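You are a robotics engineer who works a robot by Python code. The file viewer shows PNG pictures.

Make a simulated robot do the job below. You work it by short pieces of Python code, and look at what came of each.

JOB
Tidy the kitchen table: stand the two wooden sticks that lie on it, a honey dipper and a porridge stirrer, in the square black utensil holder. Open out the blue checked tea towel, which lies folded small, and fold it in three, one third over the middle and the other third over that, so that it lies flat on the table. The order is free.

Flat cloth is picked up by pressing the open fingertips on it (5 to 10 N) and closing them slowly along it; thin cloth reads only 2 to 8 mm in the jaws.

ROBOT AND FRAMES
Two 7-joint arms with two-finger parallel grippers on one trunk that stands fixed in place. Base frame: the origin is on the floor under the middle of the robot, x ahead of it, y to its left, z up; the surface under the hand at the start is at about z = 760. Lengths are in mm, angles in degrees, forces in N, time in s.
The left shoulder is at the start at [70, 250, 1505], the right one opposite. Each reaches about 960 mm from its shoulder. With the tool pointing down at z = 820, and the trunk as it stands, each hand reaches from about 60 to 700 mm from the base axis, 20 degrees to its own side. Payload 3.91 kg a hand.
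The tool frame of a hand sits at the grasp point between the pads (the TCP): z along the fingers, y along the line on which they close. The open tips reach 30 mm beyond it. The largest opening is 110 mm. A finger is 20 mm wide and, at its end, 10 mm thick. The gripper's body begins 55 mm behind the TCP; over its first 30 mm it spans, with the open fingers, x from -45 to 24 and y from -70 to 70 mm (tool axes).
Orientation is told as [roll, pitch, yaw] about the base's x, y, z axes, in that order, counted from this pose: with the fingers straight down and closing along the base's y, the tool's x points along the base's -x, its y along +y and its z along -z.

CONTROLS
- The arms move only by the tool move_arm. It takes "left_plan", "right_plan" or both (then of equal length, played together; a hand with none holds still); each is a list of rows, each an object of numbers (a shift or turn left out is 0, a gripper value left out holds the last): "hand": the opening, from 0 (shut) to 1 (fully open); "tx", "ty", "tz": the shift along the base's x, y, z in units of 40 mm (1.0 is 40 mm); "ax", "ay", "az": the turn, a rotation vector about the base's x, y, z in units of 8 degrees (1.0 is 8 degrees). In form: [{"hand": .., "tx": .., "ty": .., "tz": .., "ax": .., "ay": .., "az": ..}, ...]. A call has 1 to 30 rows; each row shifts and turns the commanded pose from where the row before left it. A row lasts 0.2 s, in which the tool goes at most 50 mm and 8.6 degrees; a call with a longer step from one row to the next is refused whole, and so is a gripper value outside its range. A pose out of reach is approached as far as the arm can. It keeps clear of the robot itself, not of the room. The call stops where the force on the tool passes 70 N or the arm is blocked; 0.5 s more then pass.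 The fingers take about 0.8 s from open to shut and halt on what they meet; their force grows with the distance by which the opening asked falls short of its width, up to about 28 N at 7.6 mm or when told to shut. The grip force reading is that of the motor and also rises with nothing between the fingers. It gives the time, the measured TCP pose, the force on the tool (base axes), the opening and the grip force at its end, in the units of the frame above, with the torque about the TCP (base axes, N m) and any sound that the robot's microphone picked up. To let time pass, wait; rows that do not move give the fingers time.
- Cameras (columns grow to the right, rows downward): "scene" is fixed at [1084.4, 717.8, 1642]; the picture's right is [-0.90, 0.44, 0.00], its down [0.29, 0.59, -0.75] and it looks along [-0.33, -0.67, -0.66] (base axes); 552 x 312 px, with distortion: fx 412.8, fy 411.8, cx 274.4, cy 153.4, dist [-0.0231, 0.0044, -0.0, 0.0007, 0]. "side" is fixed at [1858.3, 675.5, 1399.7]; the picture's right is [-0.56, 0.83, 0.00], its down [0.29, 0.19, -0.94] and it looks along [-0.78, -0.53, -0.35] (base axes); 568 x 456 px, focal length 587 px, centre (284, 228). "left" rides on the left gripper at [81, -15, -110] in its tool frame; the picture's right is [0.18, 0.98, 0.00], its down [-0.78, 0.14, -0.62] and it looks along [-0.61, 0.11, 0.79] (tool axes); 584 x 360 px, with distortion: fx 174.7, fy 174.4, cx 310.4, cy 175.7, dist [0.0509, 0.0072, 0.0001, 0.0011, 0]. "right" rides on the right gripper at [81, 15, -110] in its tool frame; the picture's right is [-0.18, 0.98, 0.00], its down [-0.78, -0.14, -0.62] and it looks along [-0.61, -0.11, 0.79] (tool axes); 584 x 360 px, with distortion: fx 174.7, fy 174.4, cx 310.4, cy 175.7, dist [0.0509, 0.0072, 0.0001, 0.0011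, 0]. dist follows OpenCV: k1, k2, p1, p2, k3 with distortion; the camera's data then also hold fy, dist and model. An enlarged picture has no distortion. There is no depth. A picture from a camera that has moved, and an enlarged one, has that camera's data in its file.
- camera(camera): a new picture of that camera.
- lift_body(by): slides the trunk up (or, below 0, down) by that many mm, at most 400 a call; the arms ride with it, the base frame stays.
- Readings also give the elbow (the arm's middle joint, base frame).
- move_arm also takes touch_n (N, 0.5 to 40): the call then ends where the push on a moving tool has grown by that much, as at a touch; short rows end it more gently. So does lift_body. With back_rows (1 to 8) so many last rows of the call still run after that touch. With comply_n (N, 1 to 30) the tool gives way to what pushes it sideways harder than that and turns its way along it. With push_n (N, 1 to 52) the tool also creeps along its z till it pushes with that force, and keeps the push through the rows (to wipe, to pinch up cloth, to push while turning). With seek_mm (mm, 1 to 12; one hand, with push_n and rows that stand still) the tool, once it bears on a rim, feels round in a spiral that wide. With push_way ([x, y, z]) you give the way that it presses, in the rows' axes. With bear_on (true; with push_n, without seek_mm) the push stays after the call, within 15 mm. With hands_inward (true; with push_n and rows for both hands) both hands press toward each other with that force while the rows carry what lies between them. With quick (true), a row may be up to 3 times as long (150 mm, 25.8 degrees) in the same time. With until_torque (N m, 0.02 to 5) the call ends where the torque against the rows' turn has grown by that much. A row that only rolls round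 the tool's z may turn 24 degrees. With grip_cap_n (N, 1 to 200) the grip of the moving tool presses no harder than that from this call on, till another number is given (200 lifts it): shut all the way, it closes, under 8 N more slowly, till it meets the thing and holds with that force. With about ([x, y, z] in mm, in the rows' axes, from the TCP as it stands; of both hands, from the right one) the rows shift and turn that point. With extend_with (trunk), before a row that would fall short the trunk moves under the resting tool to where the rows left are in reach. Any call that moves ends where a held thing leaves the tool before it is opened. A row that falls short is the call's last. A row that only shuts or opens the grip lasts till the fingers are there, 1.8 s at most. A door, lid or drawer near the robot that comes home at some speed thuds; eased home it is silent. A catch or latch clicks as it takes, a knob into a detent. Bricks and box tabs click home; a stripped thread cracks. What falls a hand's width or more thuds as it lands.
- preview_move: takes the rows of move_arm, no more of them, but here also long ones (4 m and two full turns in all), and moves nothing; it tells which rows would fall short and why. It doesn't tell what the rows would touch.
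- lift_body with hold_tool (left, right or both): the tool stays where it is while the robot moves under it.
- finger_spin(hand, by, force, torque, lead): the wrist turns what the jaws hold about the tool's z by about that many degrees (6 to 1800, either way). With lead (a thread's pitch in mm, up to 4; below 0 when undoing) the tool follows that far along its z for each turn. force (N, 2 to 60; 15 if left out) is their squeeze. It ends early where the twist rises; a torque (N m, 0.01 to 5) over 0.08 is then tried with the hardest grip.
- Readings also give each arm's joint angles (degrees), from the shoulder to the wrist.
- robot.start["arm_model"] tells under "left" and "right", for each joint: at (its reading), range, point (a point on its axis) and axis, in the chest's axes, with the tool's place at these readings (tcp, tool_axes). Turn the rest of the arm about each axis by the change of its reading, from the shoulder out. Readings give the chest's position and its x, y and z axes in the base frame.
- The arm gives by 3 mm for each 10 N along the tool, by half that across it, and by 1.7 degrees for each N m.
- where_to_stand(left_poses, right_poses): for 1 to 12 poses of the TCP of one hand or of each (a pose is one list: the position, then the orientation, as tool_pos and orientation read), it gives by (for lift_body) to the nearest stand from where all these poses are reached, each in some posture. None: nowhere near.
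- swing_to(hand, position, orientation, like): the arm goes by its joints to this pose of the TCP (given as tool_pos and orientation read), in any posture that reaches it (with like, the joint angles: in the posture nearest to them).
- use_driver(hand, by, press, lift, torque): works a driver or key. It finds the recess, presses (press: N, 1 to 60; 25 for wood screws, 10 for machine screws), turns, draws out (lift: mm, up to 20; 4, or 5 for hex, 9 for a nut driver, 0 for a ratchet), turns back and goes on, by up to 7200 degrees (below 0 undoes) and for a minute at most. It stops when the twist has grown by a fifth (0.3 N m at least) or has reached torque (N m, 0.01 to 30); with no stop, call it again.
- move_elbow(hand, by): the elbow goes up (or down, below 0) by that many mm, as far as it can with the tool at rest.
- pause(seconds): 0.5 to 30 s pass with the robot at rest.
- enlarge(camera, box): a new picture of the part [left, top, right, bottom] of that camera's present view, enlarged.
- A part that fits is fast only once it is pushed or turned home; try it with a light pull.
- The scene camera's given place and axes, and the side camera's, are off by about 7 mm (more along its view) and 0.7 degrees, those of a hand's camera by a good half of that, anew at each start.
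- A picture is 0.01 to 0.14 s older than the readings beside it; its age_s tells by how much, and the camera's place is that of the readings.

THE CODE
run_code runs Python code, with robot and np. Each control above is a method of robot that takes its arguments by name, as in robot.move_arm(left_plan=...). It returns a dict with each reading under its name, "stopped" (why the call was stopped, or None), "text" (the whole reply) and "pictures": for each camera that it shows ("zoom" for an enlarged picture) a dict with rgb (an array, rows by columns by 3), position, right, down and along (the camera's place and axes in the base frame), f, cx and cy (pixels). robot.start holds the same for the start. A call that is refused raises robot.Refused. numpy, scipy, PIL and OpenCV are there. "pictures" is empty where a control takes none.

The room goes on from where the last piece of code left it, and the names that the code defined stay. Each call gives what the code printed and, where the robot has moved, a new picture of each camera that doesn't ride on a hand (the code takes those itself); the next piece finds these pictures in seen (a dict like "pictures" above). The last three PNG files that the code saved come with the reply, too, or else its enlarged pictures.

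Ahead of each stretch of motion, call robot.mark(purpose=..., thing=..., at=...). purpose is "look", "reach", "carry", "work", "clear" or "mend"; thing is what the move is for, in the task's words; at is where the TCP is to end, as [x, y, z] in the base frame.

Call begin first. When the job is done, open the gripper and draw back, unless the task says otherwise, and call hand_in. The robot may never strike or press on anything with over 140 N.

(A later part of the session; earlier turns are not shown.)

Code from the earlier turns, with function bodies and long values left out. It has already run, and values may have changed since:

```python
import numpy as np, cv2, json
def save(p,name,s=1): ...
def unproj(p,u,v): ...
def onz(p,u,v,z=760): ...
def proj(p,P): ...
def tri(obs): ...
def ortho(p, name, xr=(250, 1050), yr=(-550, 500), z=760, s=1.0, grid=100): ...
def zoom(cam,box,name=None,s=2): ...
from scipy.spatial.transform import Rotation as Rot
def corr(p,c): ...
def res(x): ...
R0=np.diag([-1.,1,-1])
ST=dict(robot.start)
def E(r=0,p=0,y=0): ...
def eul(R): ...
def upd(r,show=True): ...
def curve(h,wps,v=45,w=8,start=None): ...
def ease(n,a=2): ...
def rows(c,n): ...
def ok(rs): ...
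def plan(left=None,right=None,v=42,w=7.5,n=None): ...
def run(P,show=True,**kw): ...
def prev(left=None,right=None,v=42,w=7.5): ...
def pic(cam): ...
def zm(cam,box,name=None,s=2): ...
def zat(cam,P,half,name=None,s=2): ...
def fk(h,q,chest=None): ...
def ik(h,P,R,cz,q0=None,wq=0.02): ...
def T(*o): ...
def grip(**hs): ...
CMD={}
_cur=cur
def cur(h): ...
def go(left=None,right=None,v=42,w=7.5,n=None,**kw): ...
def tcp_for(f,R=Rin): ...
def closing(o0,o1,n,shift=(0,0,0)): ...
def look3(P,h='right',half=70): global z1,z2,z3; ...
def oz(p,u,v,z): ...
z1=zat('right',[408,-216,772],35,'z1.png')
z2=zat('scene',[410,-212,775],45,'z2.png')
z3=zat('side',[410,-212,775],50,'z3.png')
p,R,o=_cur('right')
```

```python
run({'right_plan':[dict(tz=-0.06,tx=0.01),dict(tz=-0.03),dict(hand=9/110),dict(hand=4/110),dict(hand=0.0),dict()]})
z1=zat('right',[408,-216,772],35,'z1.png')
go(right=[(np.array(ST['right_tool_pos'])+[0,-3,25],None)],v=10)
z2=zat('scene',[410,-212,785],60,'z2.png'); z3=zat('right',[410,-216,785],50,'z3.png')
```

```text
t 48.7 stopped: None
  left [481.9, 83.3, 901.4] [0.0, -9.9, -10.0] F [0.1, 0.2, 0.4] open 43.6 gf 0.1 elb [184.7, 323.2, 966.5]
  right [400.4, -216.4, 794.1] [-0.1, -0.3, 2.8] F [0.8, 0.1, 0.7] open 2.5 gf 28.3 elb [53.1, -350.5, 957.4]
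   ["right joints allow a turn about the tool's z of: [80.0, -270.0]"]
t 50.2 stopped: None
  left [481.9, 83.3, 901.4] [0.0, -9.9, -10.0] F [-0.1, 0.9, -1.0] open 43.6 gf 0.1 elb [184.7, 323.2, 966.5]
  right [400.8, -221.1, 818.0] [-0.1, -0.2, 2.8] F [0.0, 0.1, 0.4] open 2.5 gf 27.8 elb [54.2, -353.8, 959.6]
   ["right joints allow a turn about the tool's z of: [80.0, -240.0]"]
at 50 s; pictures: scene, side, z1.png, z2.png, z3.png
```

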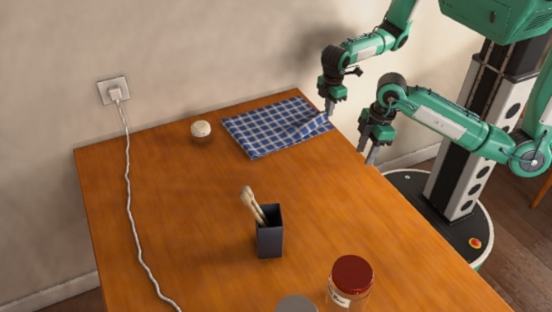

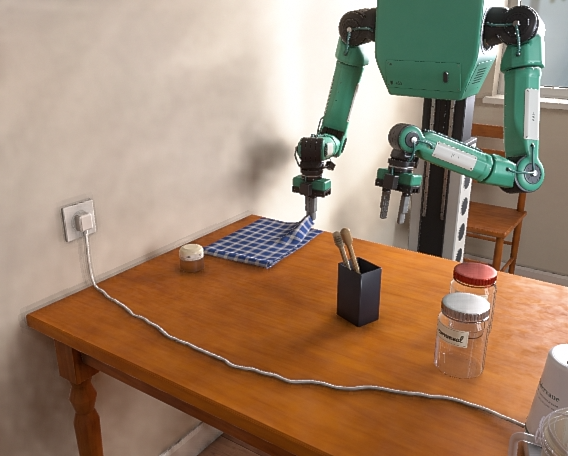

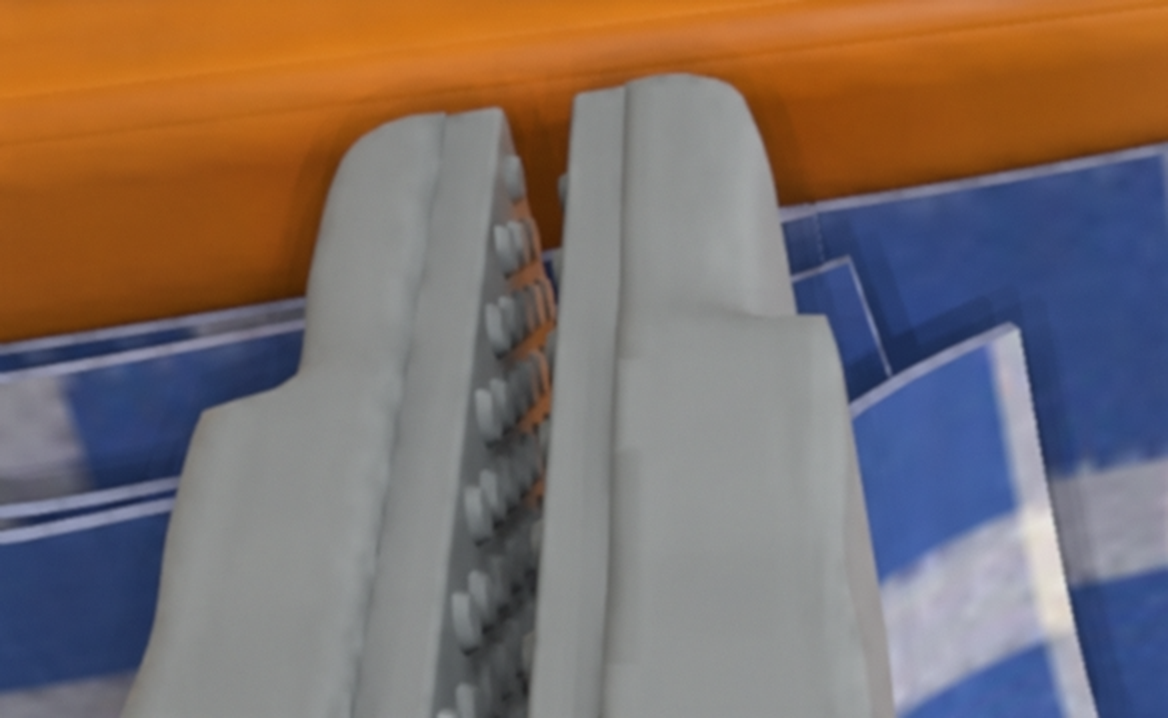

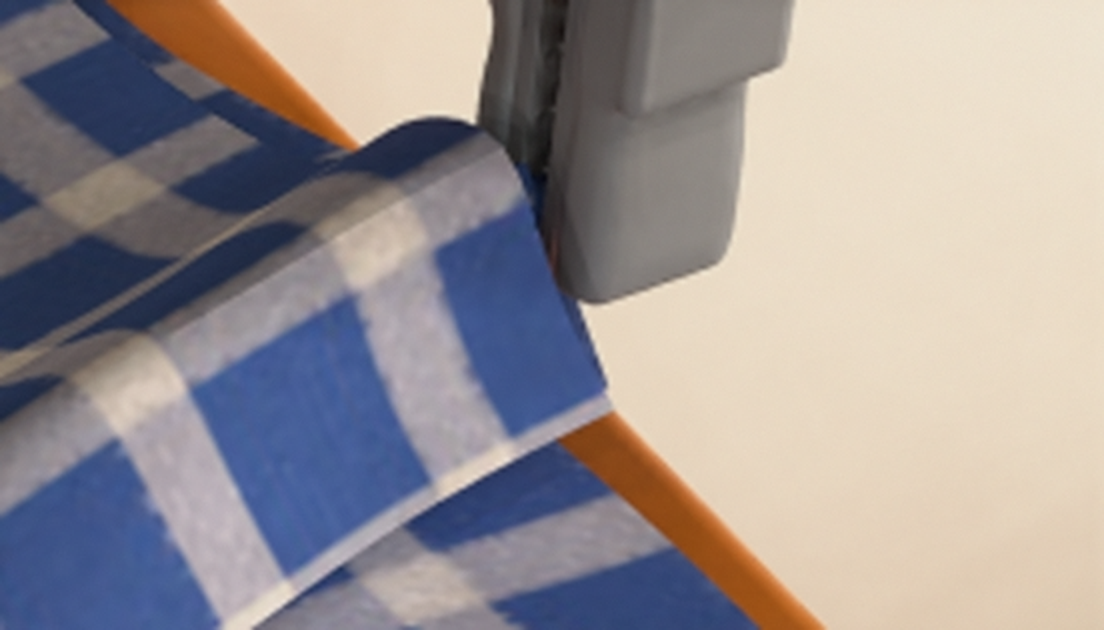

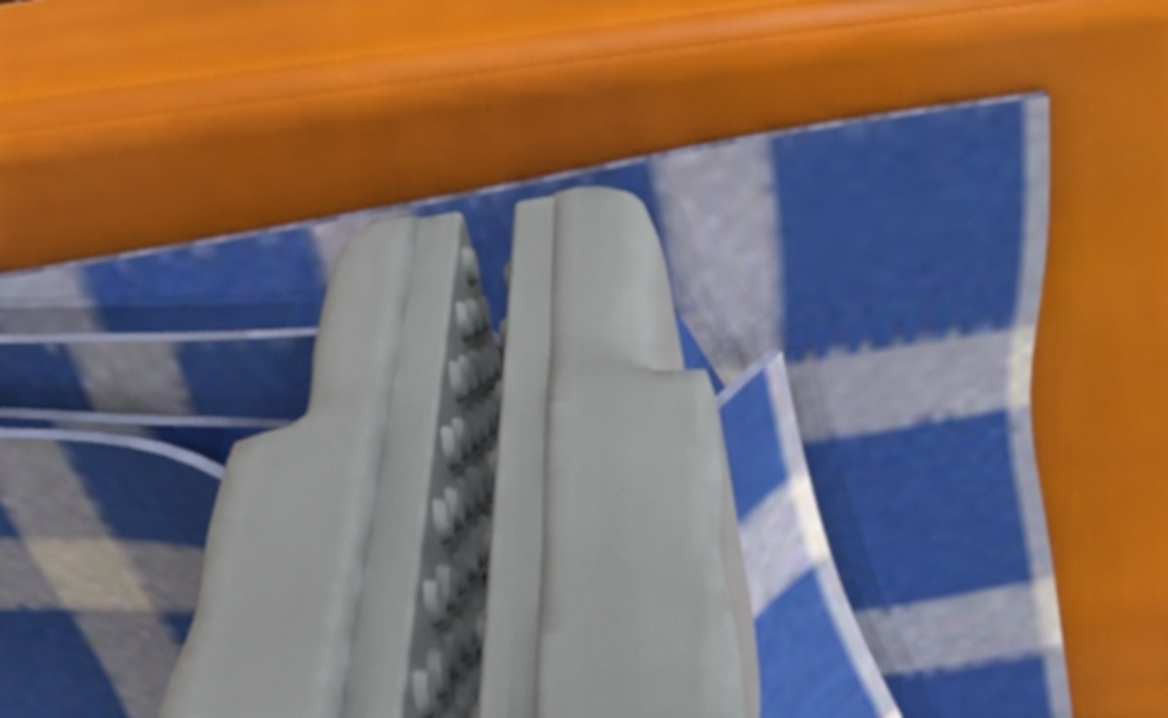

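```python
robot.mark(purpose='work',thing='tea towel, open out',at=[465,-280,905])
go(right=[([465,-280,905],E(0,-25,0))],v=25,w=5)
z2=zat('scene',[500,-260,810],220,'z2.png'); z3=zat('side',[500,-260,830],220,'z3.png'); z1=zat('left',[450,-250,830],200,'z1.png')
```

```text
t 52.1 stopped: None
  left [481.9, 83.0, 901.4] [0.0, -9.9, -10.1] F [0.3, 0.4, -0.5] open 43.6 gf 0.0 elb [184.7, 323.2, 966.5]
  right [466.9, -281.9, 904.4] [-0.1, -24.7, 0.3] F [0.7, -0.5, 0.0] open 2.5 gf 28.5 elb [48.2, -396.3, 969.8]
   ["right joints allow a turn about the tool's z of: [80.0, -280.0]"]
at 52 s; pictures: scene, side, z2.png, z3.png, z1.png
```

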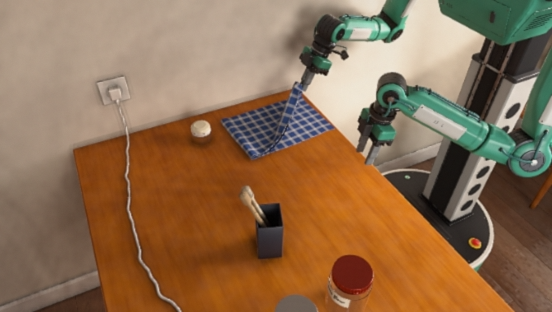

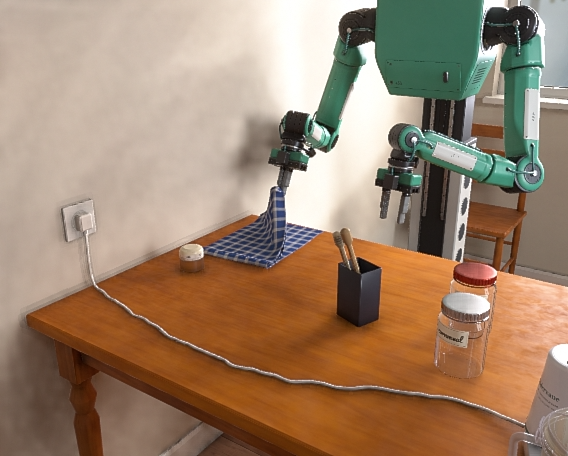

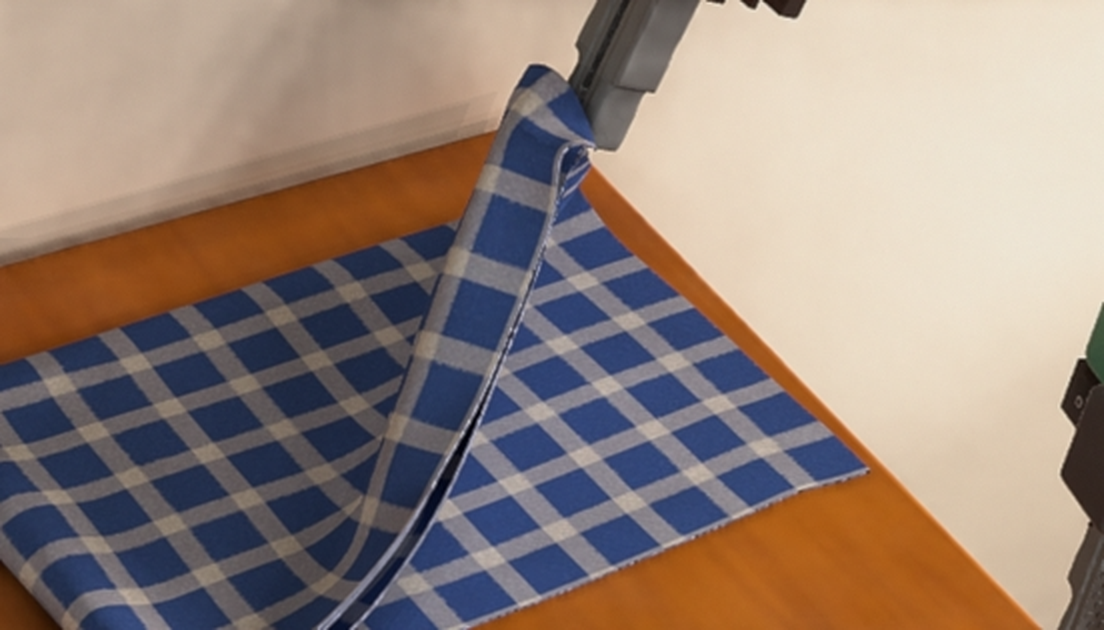

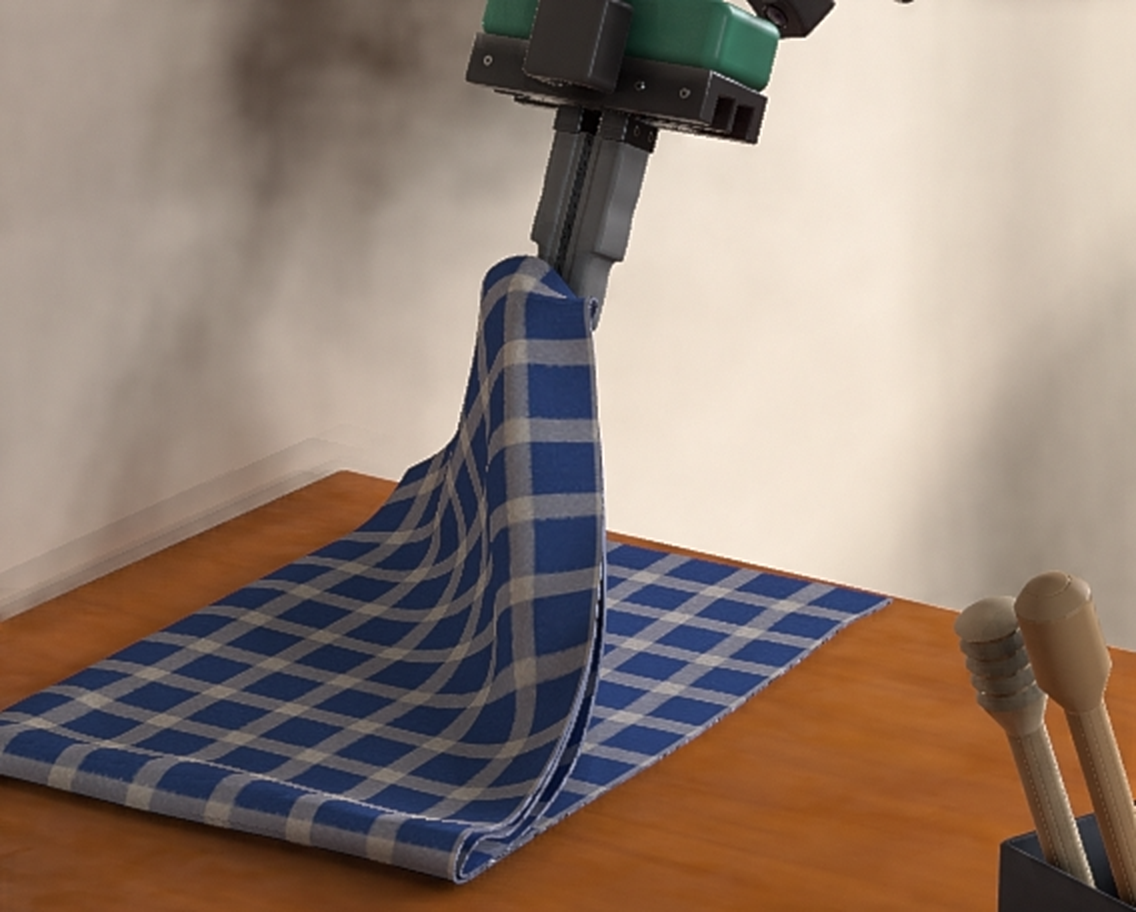

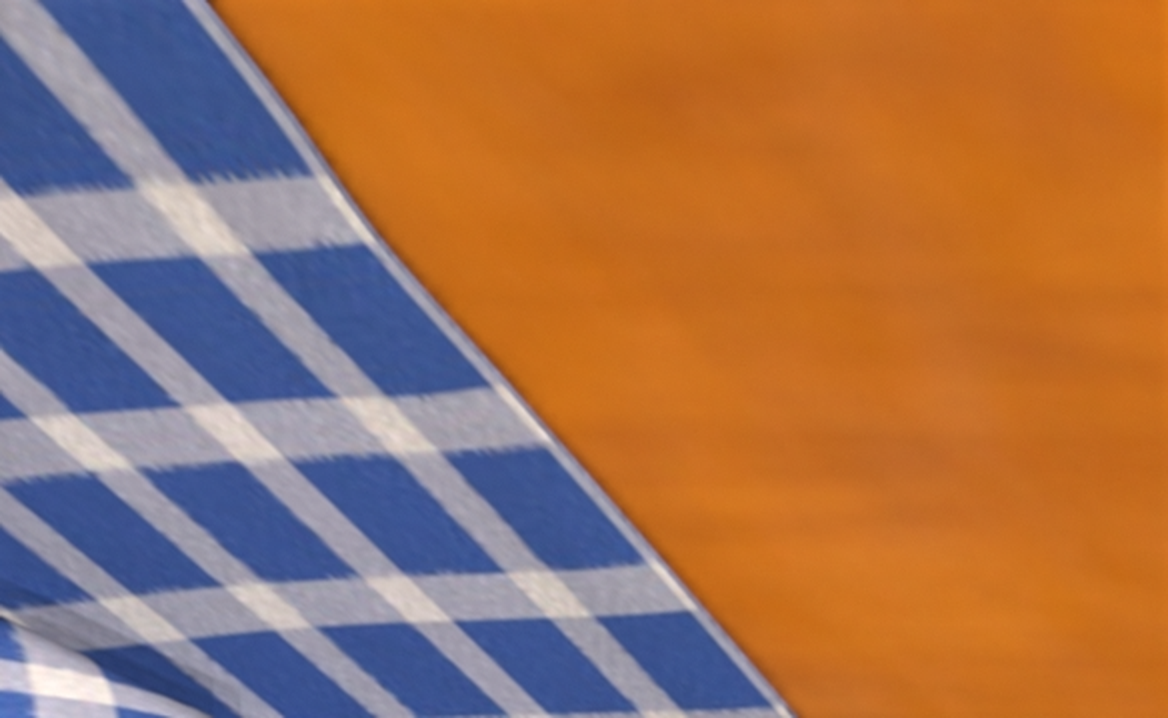

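```python
print('corner',oz(z2,868,469,761),'left edge',oz(z2,600,574,761),'near edge',oz(z2,740,340,761))
c0=oz(z2,868,469,761)
d=np.array([1,-1,0])/np.sqrt(2)
def tilt(R,wd,a):  # lean the wrist toward horizontal direction wd by a degrees
    wd=np.array(wd,float); wd/=np.linalg.norm(wd); return Rot.from_rotvec(np.cross([0,0,1],wd)*np.radians(a))*R
RL=tilt(E(0,0,-135),[1,1,0],25); print(eul(RL),RL.apply([0,0,-1]),RL.apply([0,1,0]))
op=32
# lowest edge of the tilted tips lies 10 mm to the wrist side
ctr=c0+d*(21+op/2); 
low=RL.apply([0,0,-30])+ RL.apply([-10,0,0]); print(low, RL.apply([0,0,-30])+ RL.apply([10,0,0]))
tcpL=ctr-low; print(tcpL)
print(ik('left',tcpL,RL,1345))
wpL=[([470,-60,870],tilt(E(0,0,-85),[0.5,1,0],18),0.32),(tcpL+[8,15,35],tilt(E(0,0,-130),[1,1,0],25),op/110),(tcpL+[0,0,8],RL,op/110)]
prev(left=wpL)
```

```text
corner [ 402.7 -173.9  761. ] left edge [ 531.1 -164.5  761. ] near edge [ 403.9 -270.4  761. ]
[np.float64(0.0), np.float64(-25.0), np.float64(-135.0)] [-0.29883624 -0.29883624 -0.90630779] [ 7.07106781e-01 -7.07106781e-01 -5.55111512e-17]
[ -2.55652334  -2.55652334 -31.41541623] [-15.37365098 -15.37365098 -22.96305099]
[ 431.41947425 -197.50642756  792.41541623]
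(array([ 29., -12., -56.,  60.,  43., -82., -84.]), 0.0, array([ 267.,  153., 1011.]))
19 every row is in reach
at 52 s; pictures: scene, side
```

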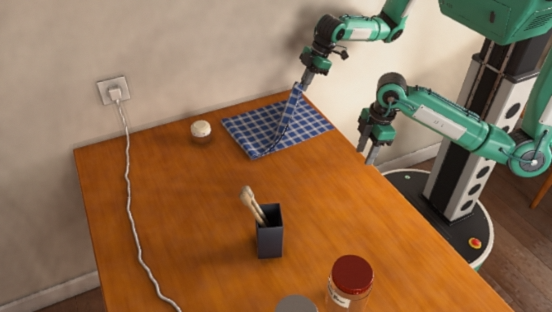

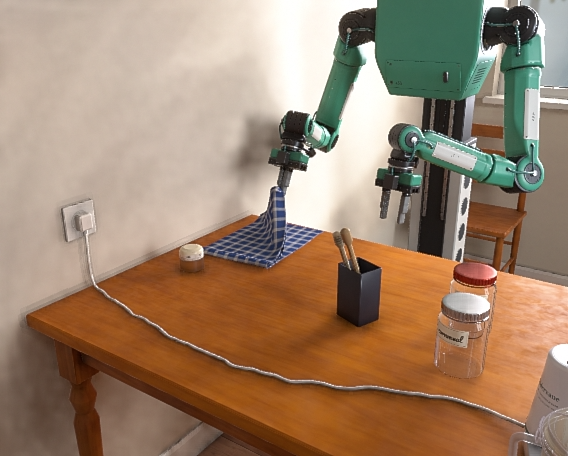

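```python
RL=tilt(E(0,0,-135),[1,1,0],20); op=36
ctr=c0+d*(20+op/2); low=RL.apply([10,0,-30])*0+RL.apply([-10,0,-30]); tcpL=ctr-low
robot.mark(purpose='reach',thing='tea towel, bottom corner',at=list(tcpL.round()))
go(left=[([470,-50,870],tilt(E(0,0,-85),[0.5,1,0],16),op/110),(tcpL+[8,15,35],tilt(E(0,0,-130),[1,1,0],20),op/110),(tcpL+[0,0,6],RL,op/110)])
go(left=[(tcpL+[0,0,-6],RL)],v=2,touch_n=3)
look3([425,-197,770],'left',60)
```

```text
t 56.6 stopped: None
  left [428.1, -199.6, 798.2] [-0.3, -20.0, -135.0] F [0.2, 0.8, -0.6] open 36.5 gf 0.1 elb [299.9, 170.0, 1028.6]
  right [466.8, -282.2, 904.5] [-0.1, -24.7, 0.3] F [-0.5, 0.3, -0.1] open 2.5 gf 28.7 elb [48.3, -392.3, 969.7]
   ["left joints allow a turn about the tool's z of: [100.0, -50.0]"]
t 58.4 stopped: stopped in row 7 (left hand): the force on the tool changed by as much as was asked; the commanded pose now lies on the row's line, as far along as the tool got
  left [429.3, -201.0, 792.8] [-0.3, -20.0, -134.9] F [-0.8, 0.1, 1.3] open 36.5 gf 0.0 elb [298.6, 167.8, 1025.9]
  right [466.8, -282.4, 904.4] [-0.1, -24.6, 0.3] F [0.0, 0.4, 0.7] open 2.5 gf 27.8 elb [48.6, -393.2, 973.0]
   ["left joints allow a turn about the tool's z of: [100.0, -40.0]", "stopped in row 7 (left hand): the force on the tool changed by as much as was asked; the commanded pose now lies on the row's line, as far along as the tool got"]
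at 58 s; pictures: scene, side, z1.png, z2.png, z3.png
```

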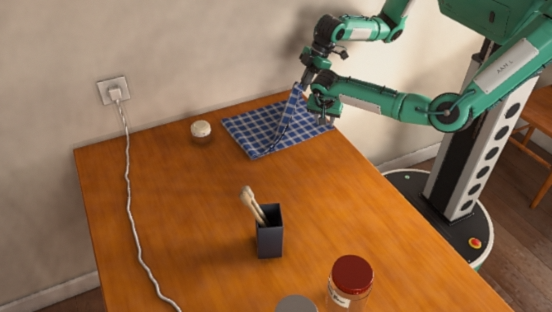

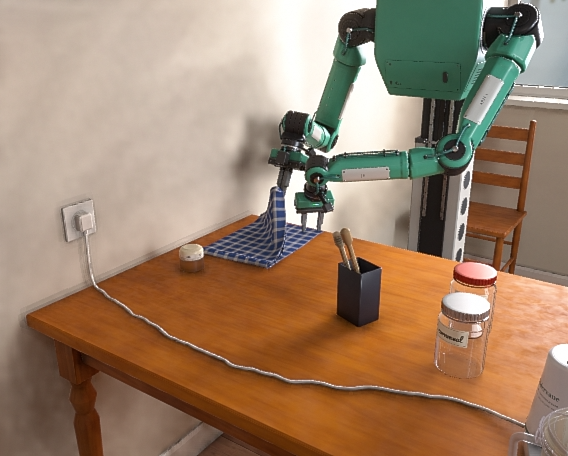

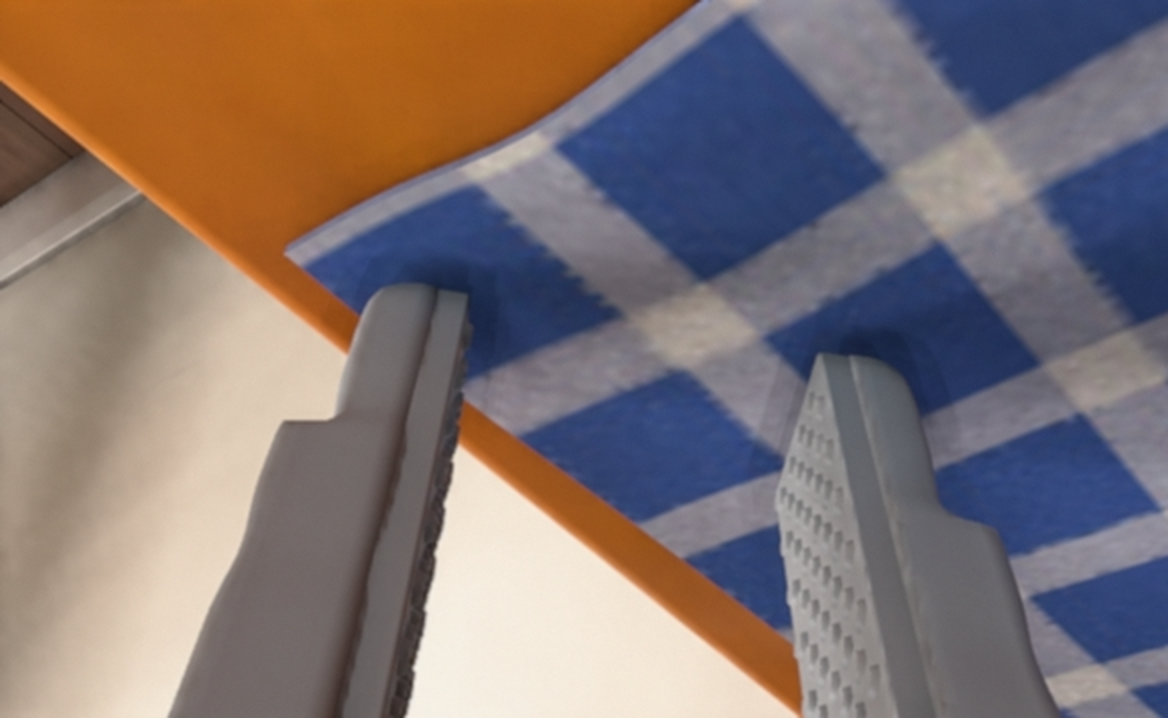

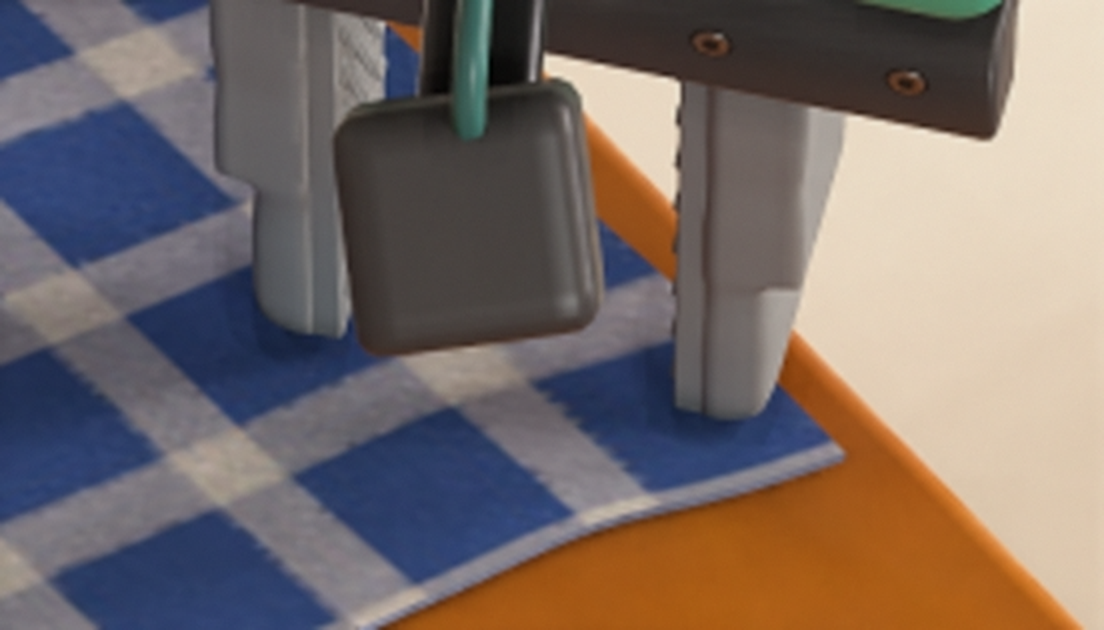

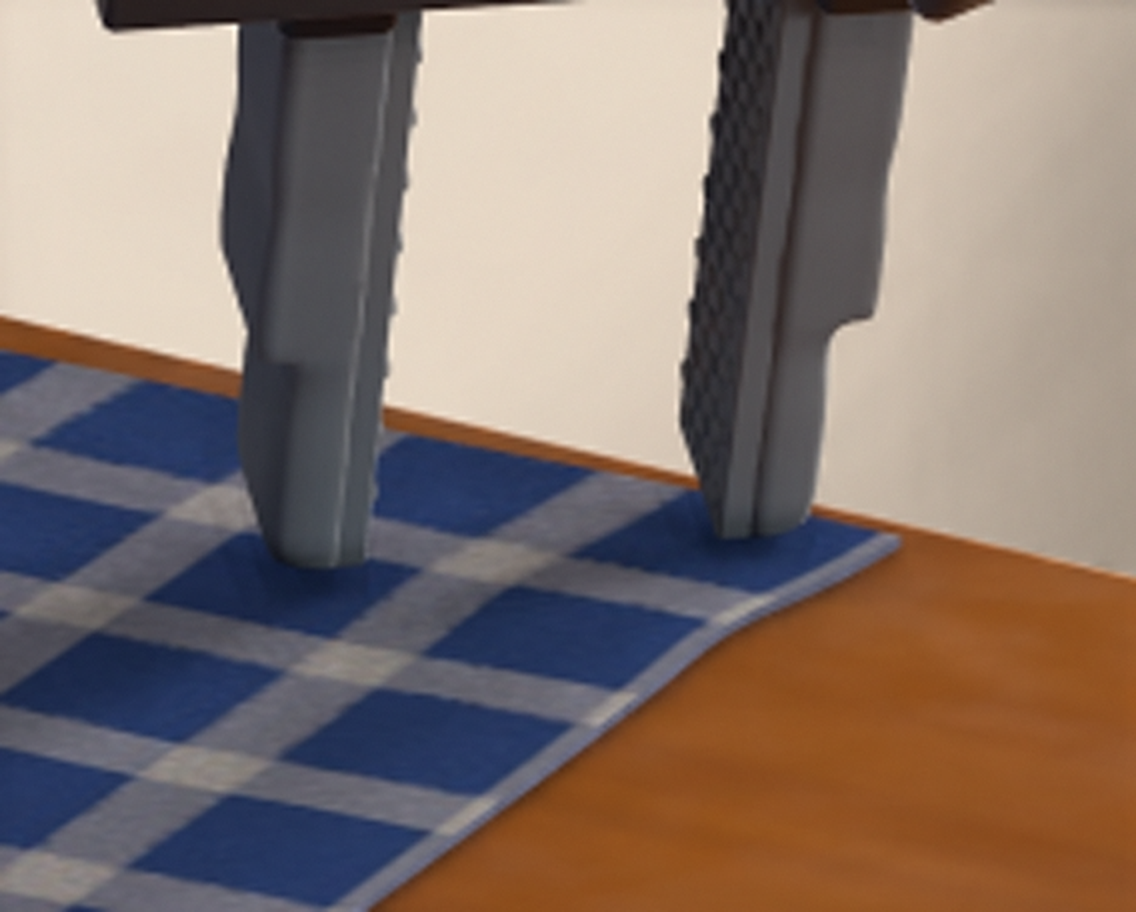

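```python
robot.mark(purpose='work',thing='tea towel, pinch the bottom corner',at=[433,-205,792])
run({'left_plan':[dict(),dict()]+closing(36,0,7,d*7)+[dict()]},push_n=5); CMD.pop('left',None)
look3([430,-202,770],'left',50)
```

```text
t 62.0 stopped: None
  left [431.0, -205.6, 792.1] [-0.2, -20.2, -134.8] F [-1.0, 1.0, 4.5] open 0.0 gf 21.7 elb [301.4, 162.1, 1029.5]
  right [466.6, -282.2, 904.5] [-0.1, -24.7, 0.3] F [0.4, 0.9, 0.2] open 2.5 gf 28.2 elb [47.3, -391.8, 970.4]
   ["left joints allow a turn about the tool's z of: [100.0, -40.0]"]
at 62 s; pictures: scene, side, z1.png, z2.png, z3.png
```

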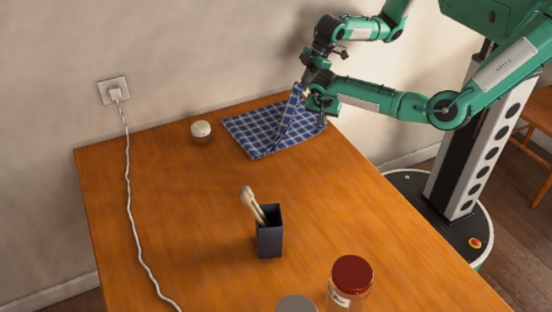

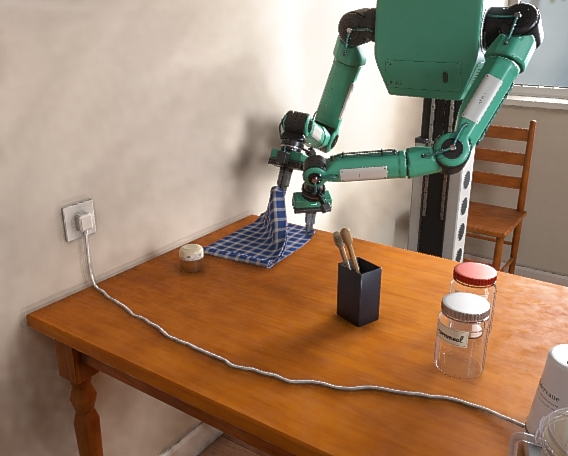

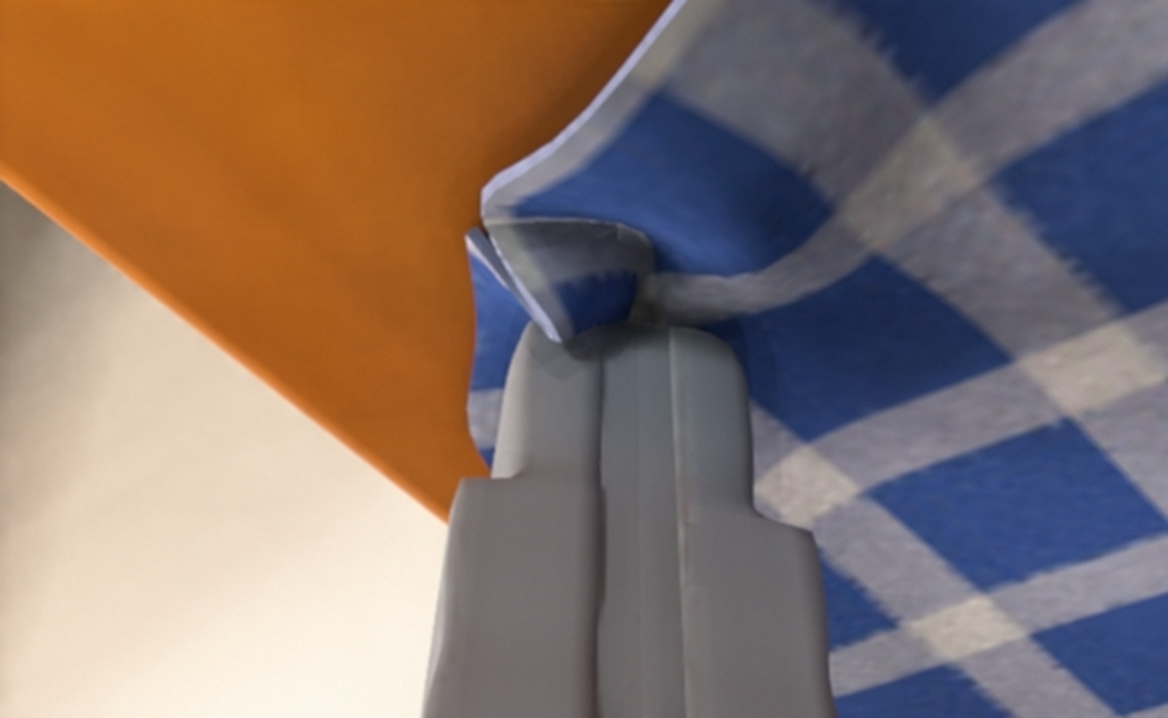

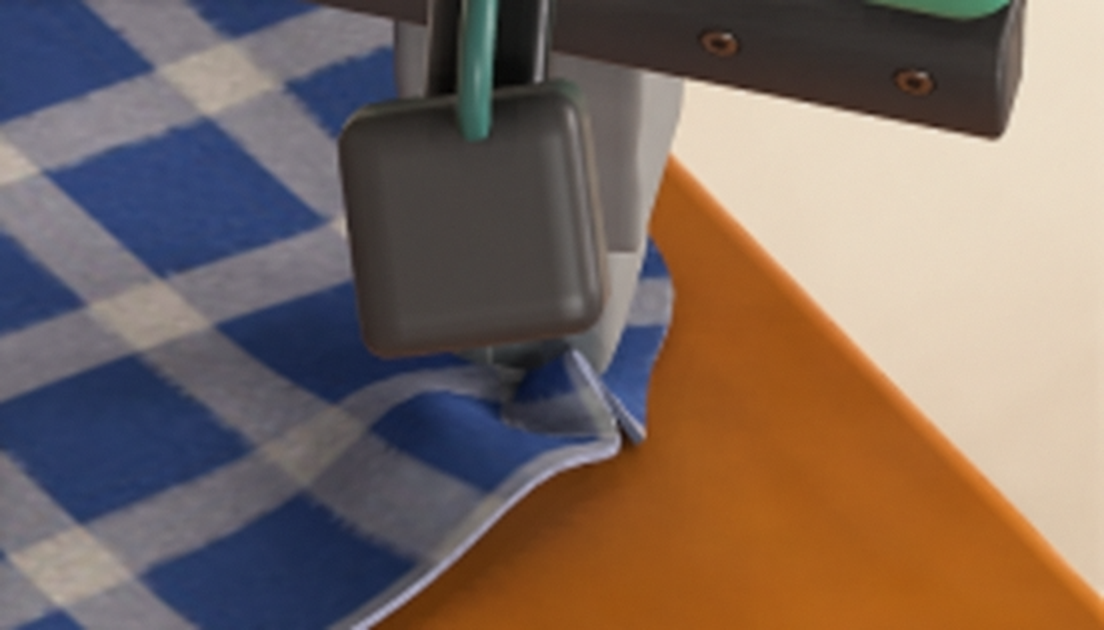

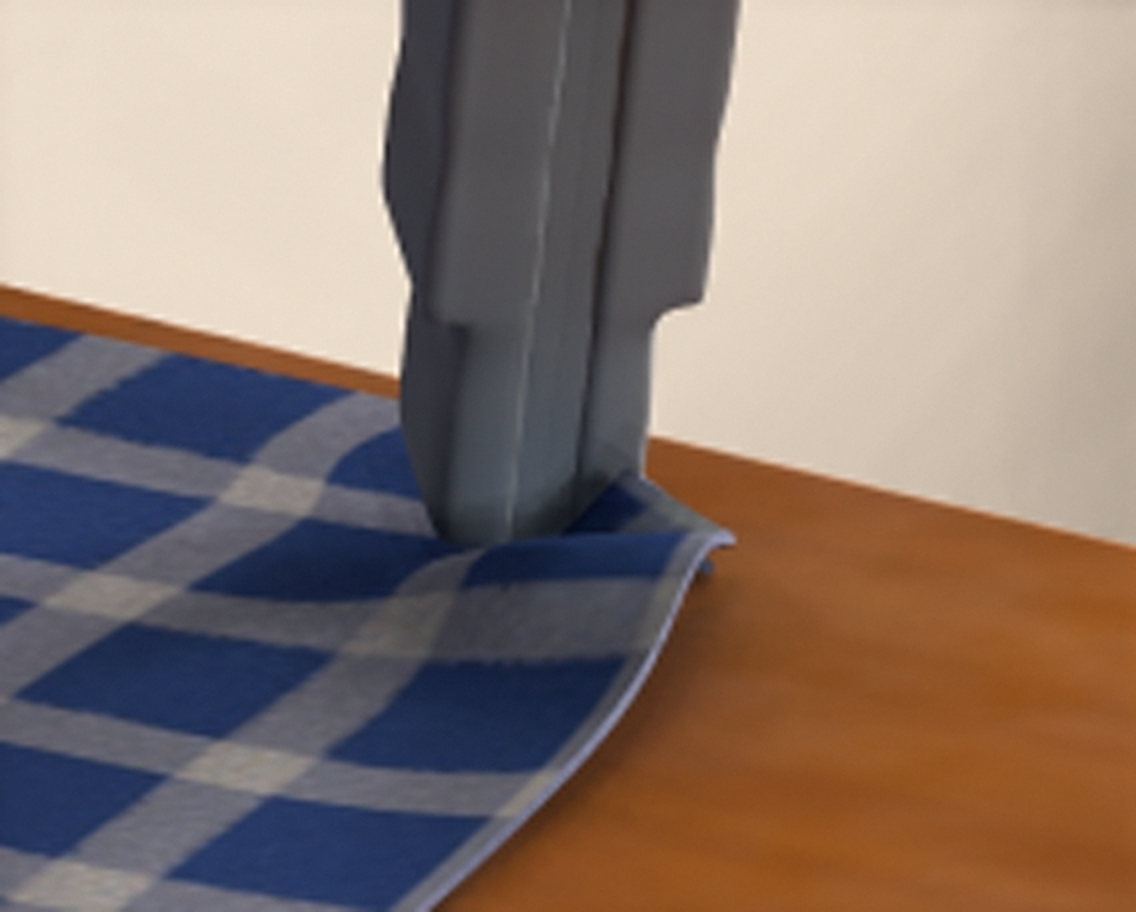

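```python
from scipy.spatial import cKDTree
def handpts(h,P,R,op=40,cz=None):
    Rt=R.as_matrix()@R0; pts=[]
    def box(xr,yr,zr,st=8):
        g=np.stack(np.meshgrid(*[np.linspace(a,b,max(2,int((b-a)/st)+1)) for a,b in(xr,yr,zr)]),-1).reshape(-1,3); pts.append(g)
    box((-25,25),(-70,70),(-112,-55)); box((-48,-24),(-20,20),(-100,-55))
    cy=-15 if h=='left' else 15
    box((60,105),(cy-20,cy+20),(-135,-92)); box((-10,10),(op/2,op/2+14),(-55,30)); box((-10,10),(-op/2-14,-op/2),(-55,30))
    a=np.linspace(0,2*np.pi,24)
    for z,r in[(-120,42),(-140,42),(-160,45),(-180,55),(-200,55),(-220,45),(-240,20)]: pts.append(np.c_[r*np.cos(a),r*np.sin(a),np.full_like(a,z)])
    return np.vstack(pts)@Rt.T+np.array(P)
def gap(PL,RL_,PR,RR,ol=44,orr=3): return round(cKDTree(handpts('left',PL,RL_,ol)).query(handpts('right',PR,RR,orr))[0].min(),1)
for PR,RR in[([467,-282,904],E(0,-25,0)),([520,-290,930],E(0,-25,0)),([540,-290,950],E(0,-25,0)),([500,-300,910],E(0,-20,-40)),([510,-300,910],E(0,-10,-60)),([500,-310,910],tilt(E(0,0,-80),[-1,0,0],20))]:
    print(PR,np.array(eul(RR)),[gap([438,-192,792],tilt(E(0,0,-90),[0,1,0],a),PR,RR) for a in(0,5,10)],ik('right',np.array(PR),RR,1345),handpts('right',PR,RR)[:,1].min().round())
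```

```text
[467, -282, 904] [  0. -25.   0.] [np.float64(1.9), np.float64(2.3), np.float64(2.0)] (array([ -6.,  21.,  -9., 120.,  13., -85.,  18.]), 0.0, array([  49., -392.,  972.])) -352.0
[520, -290, 930] [  0. -25.   0.] [np.float64(3.3), np.float64(2.9), np.float64(13.1)] (array([  3.,  21.,  -9., 116.,  16., -89.,  17.]), 0.0, array([ 107., -391.,  973.])) -360.0
[540, -290, 950] [  0. -25.   0.] [np.float64(9.0), np.float64(16.1), np.float64(26.4)] (array([  7.,  21.,  -9., 114.,  17., -92.,  16.]), 0.0, array([ 134., -389.,  976.])) -360.0
[500, -300, 910] [  0. -20. -40.] [np.float64(2.6), np.float64(1.2), np.float64(1.4)] (array([   3.,    9.,   -5.,  113.,   -5., -101.,   44.]), 0.0, array([ 110., -310.,  952.])) -357.0
[510, -300, 910] [  0. -10. -60.] [np.float64(2.1), np.float64(1.6), np.float64(3.7)] (array([   9.,    4.,    0.,  107.,   -5., -111.,   57.]), 0.0, array([ 151., -274.,  954.])) -348.0
[500, -310, 910] [ 19.7  -3.4 -80.6] [np.float64(1.7), np.float64(3.7), np.float64(4.2)] (array([  2.,  -4.,  13., 114.,   0., -96.,  67.]), 0.0, array([ 103., -225.,  947.])) -365.0
at 62 s; pictures: none, as the robot has not moved
```

```python
robot.mark(purpose='mend',thing='tea towel, bottom corner',at=[438,-192,800])
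run({'left_plan':closing(0,36,4,-d*7+[0,0,0.8])})
RL=tilt(E(0,0,-90),[0,1,0],4)
print(gap([438,-190,802],RL,[560,-290,968],E(0,-28,0)))
go(left=[([432,-190,815],tilt(E(0,0,-125),[1,1,0],18),0.36),([438,-186,812],tilt(E(0,0,-100),[.3,1,0],12),0.4),([438,-188,805],RL,0.4)],right=[([530,-288,945],E(0,-27,0)),([560,-290,968],E(0,-28,0)),([561,-290,969],E(0,-28,0))],v=25,w=6)
z1=zat('left',[435,-190,765],70,'z1.png'); z2=zat('scene',[500,-240,830],220,'z2.png'); z3=zat('side',[480,-230,860],220,'z3.png')
```

```text
t 63.2 stopped: None
  left [429.6, -202.1, 793.0] [-0.1, -20.3, -135.0] F [1.6, -1.9, 5.1] open 35.3 gf 0.1 elb [300.0, 167.0, 1023.3]
  right [466.6, -282.3, 904.5] [-0.1, -24.7, 0.3] F [0.2, 0.6, -1.0] open 2.5 gf 28.3 elb [49.3, -393.8, 970.8]
   ["left joints allow a turn about the tool's z of: [100.0, -40.0]"]
24.7
t 66.2 stopped: None
  left [435.4, -188.1, 802.8] [0.0, -3.8, -90.2] F [-0.3, -0.5, -0.6] open 44.4 gf 0.0 elb [276.6, 160.0, 1012.6]
  right [562.3, -290.8, 970.1] [0.1, -27.6, 0.3] F [0.0, 0.3, -0.8] open 2.5 gf 28.6 elb [151.2, -386.1, 976.6]
   ["left joints allow a turn about the tool's z of: [170.0, -10.0]", "right joints allow a turn about the tool's z of: [90.0, -240.0]"]
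at 67 s; pictures: scene, side, z1.png, z2.png, z3.png
```

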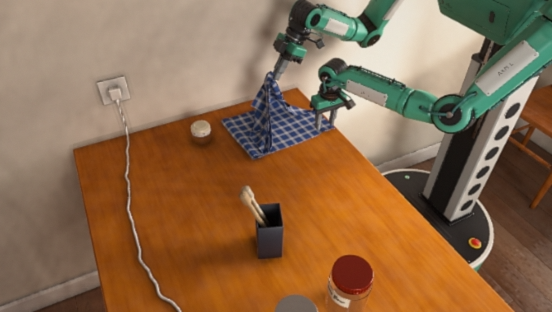

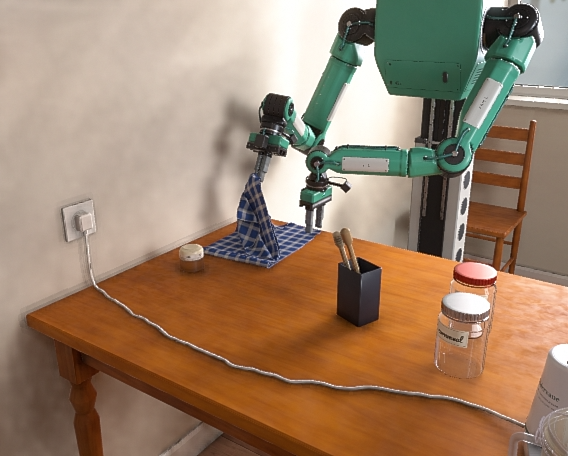

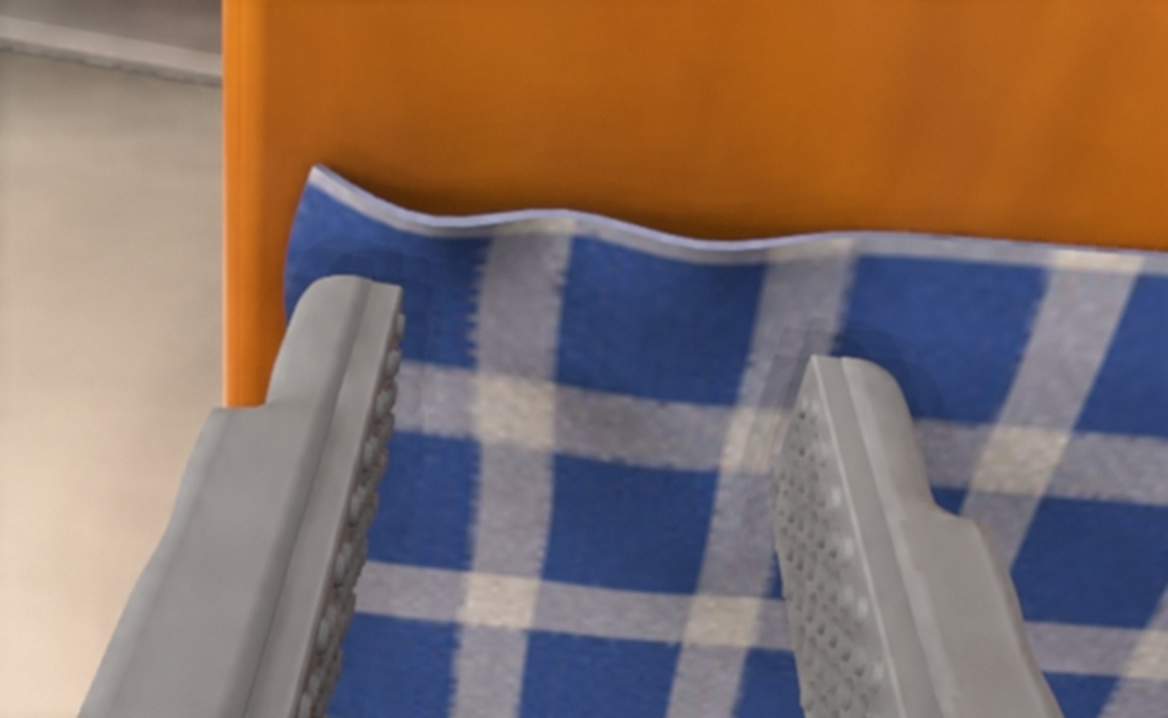

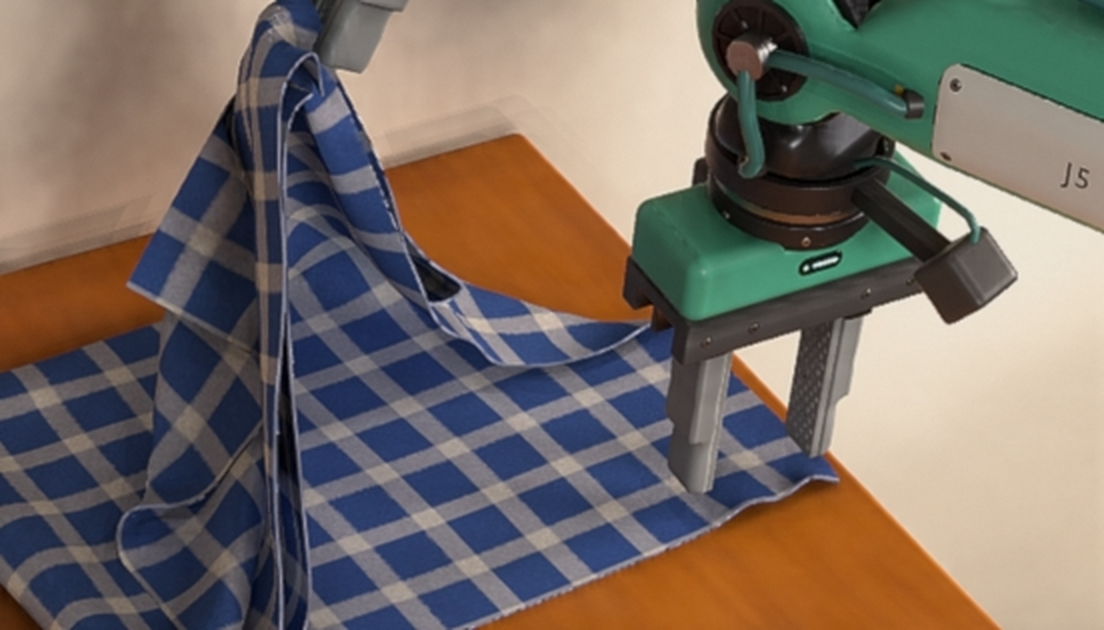

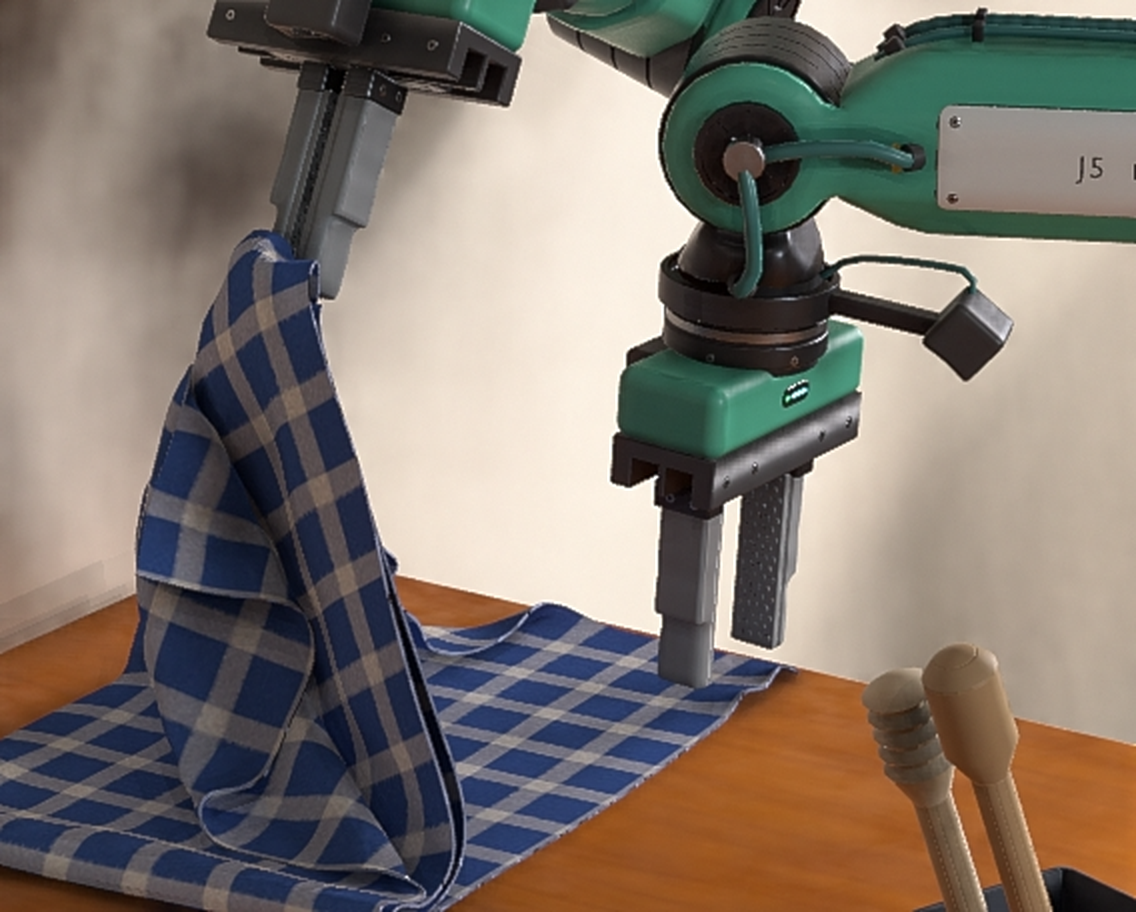

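```python
look3([580,-290,935],'right',55)
```

```text
at 67 s; pictures: z1.png, z2.png, z3.png
```

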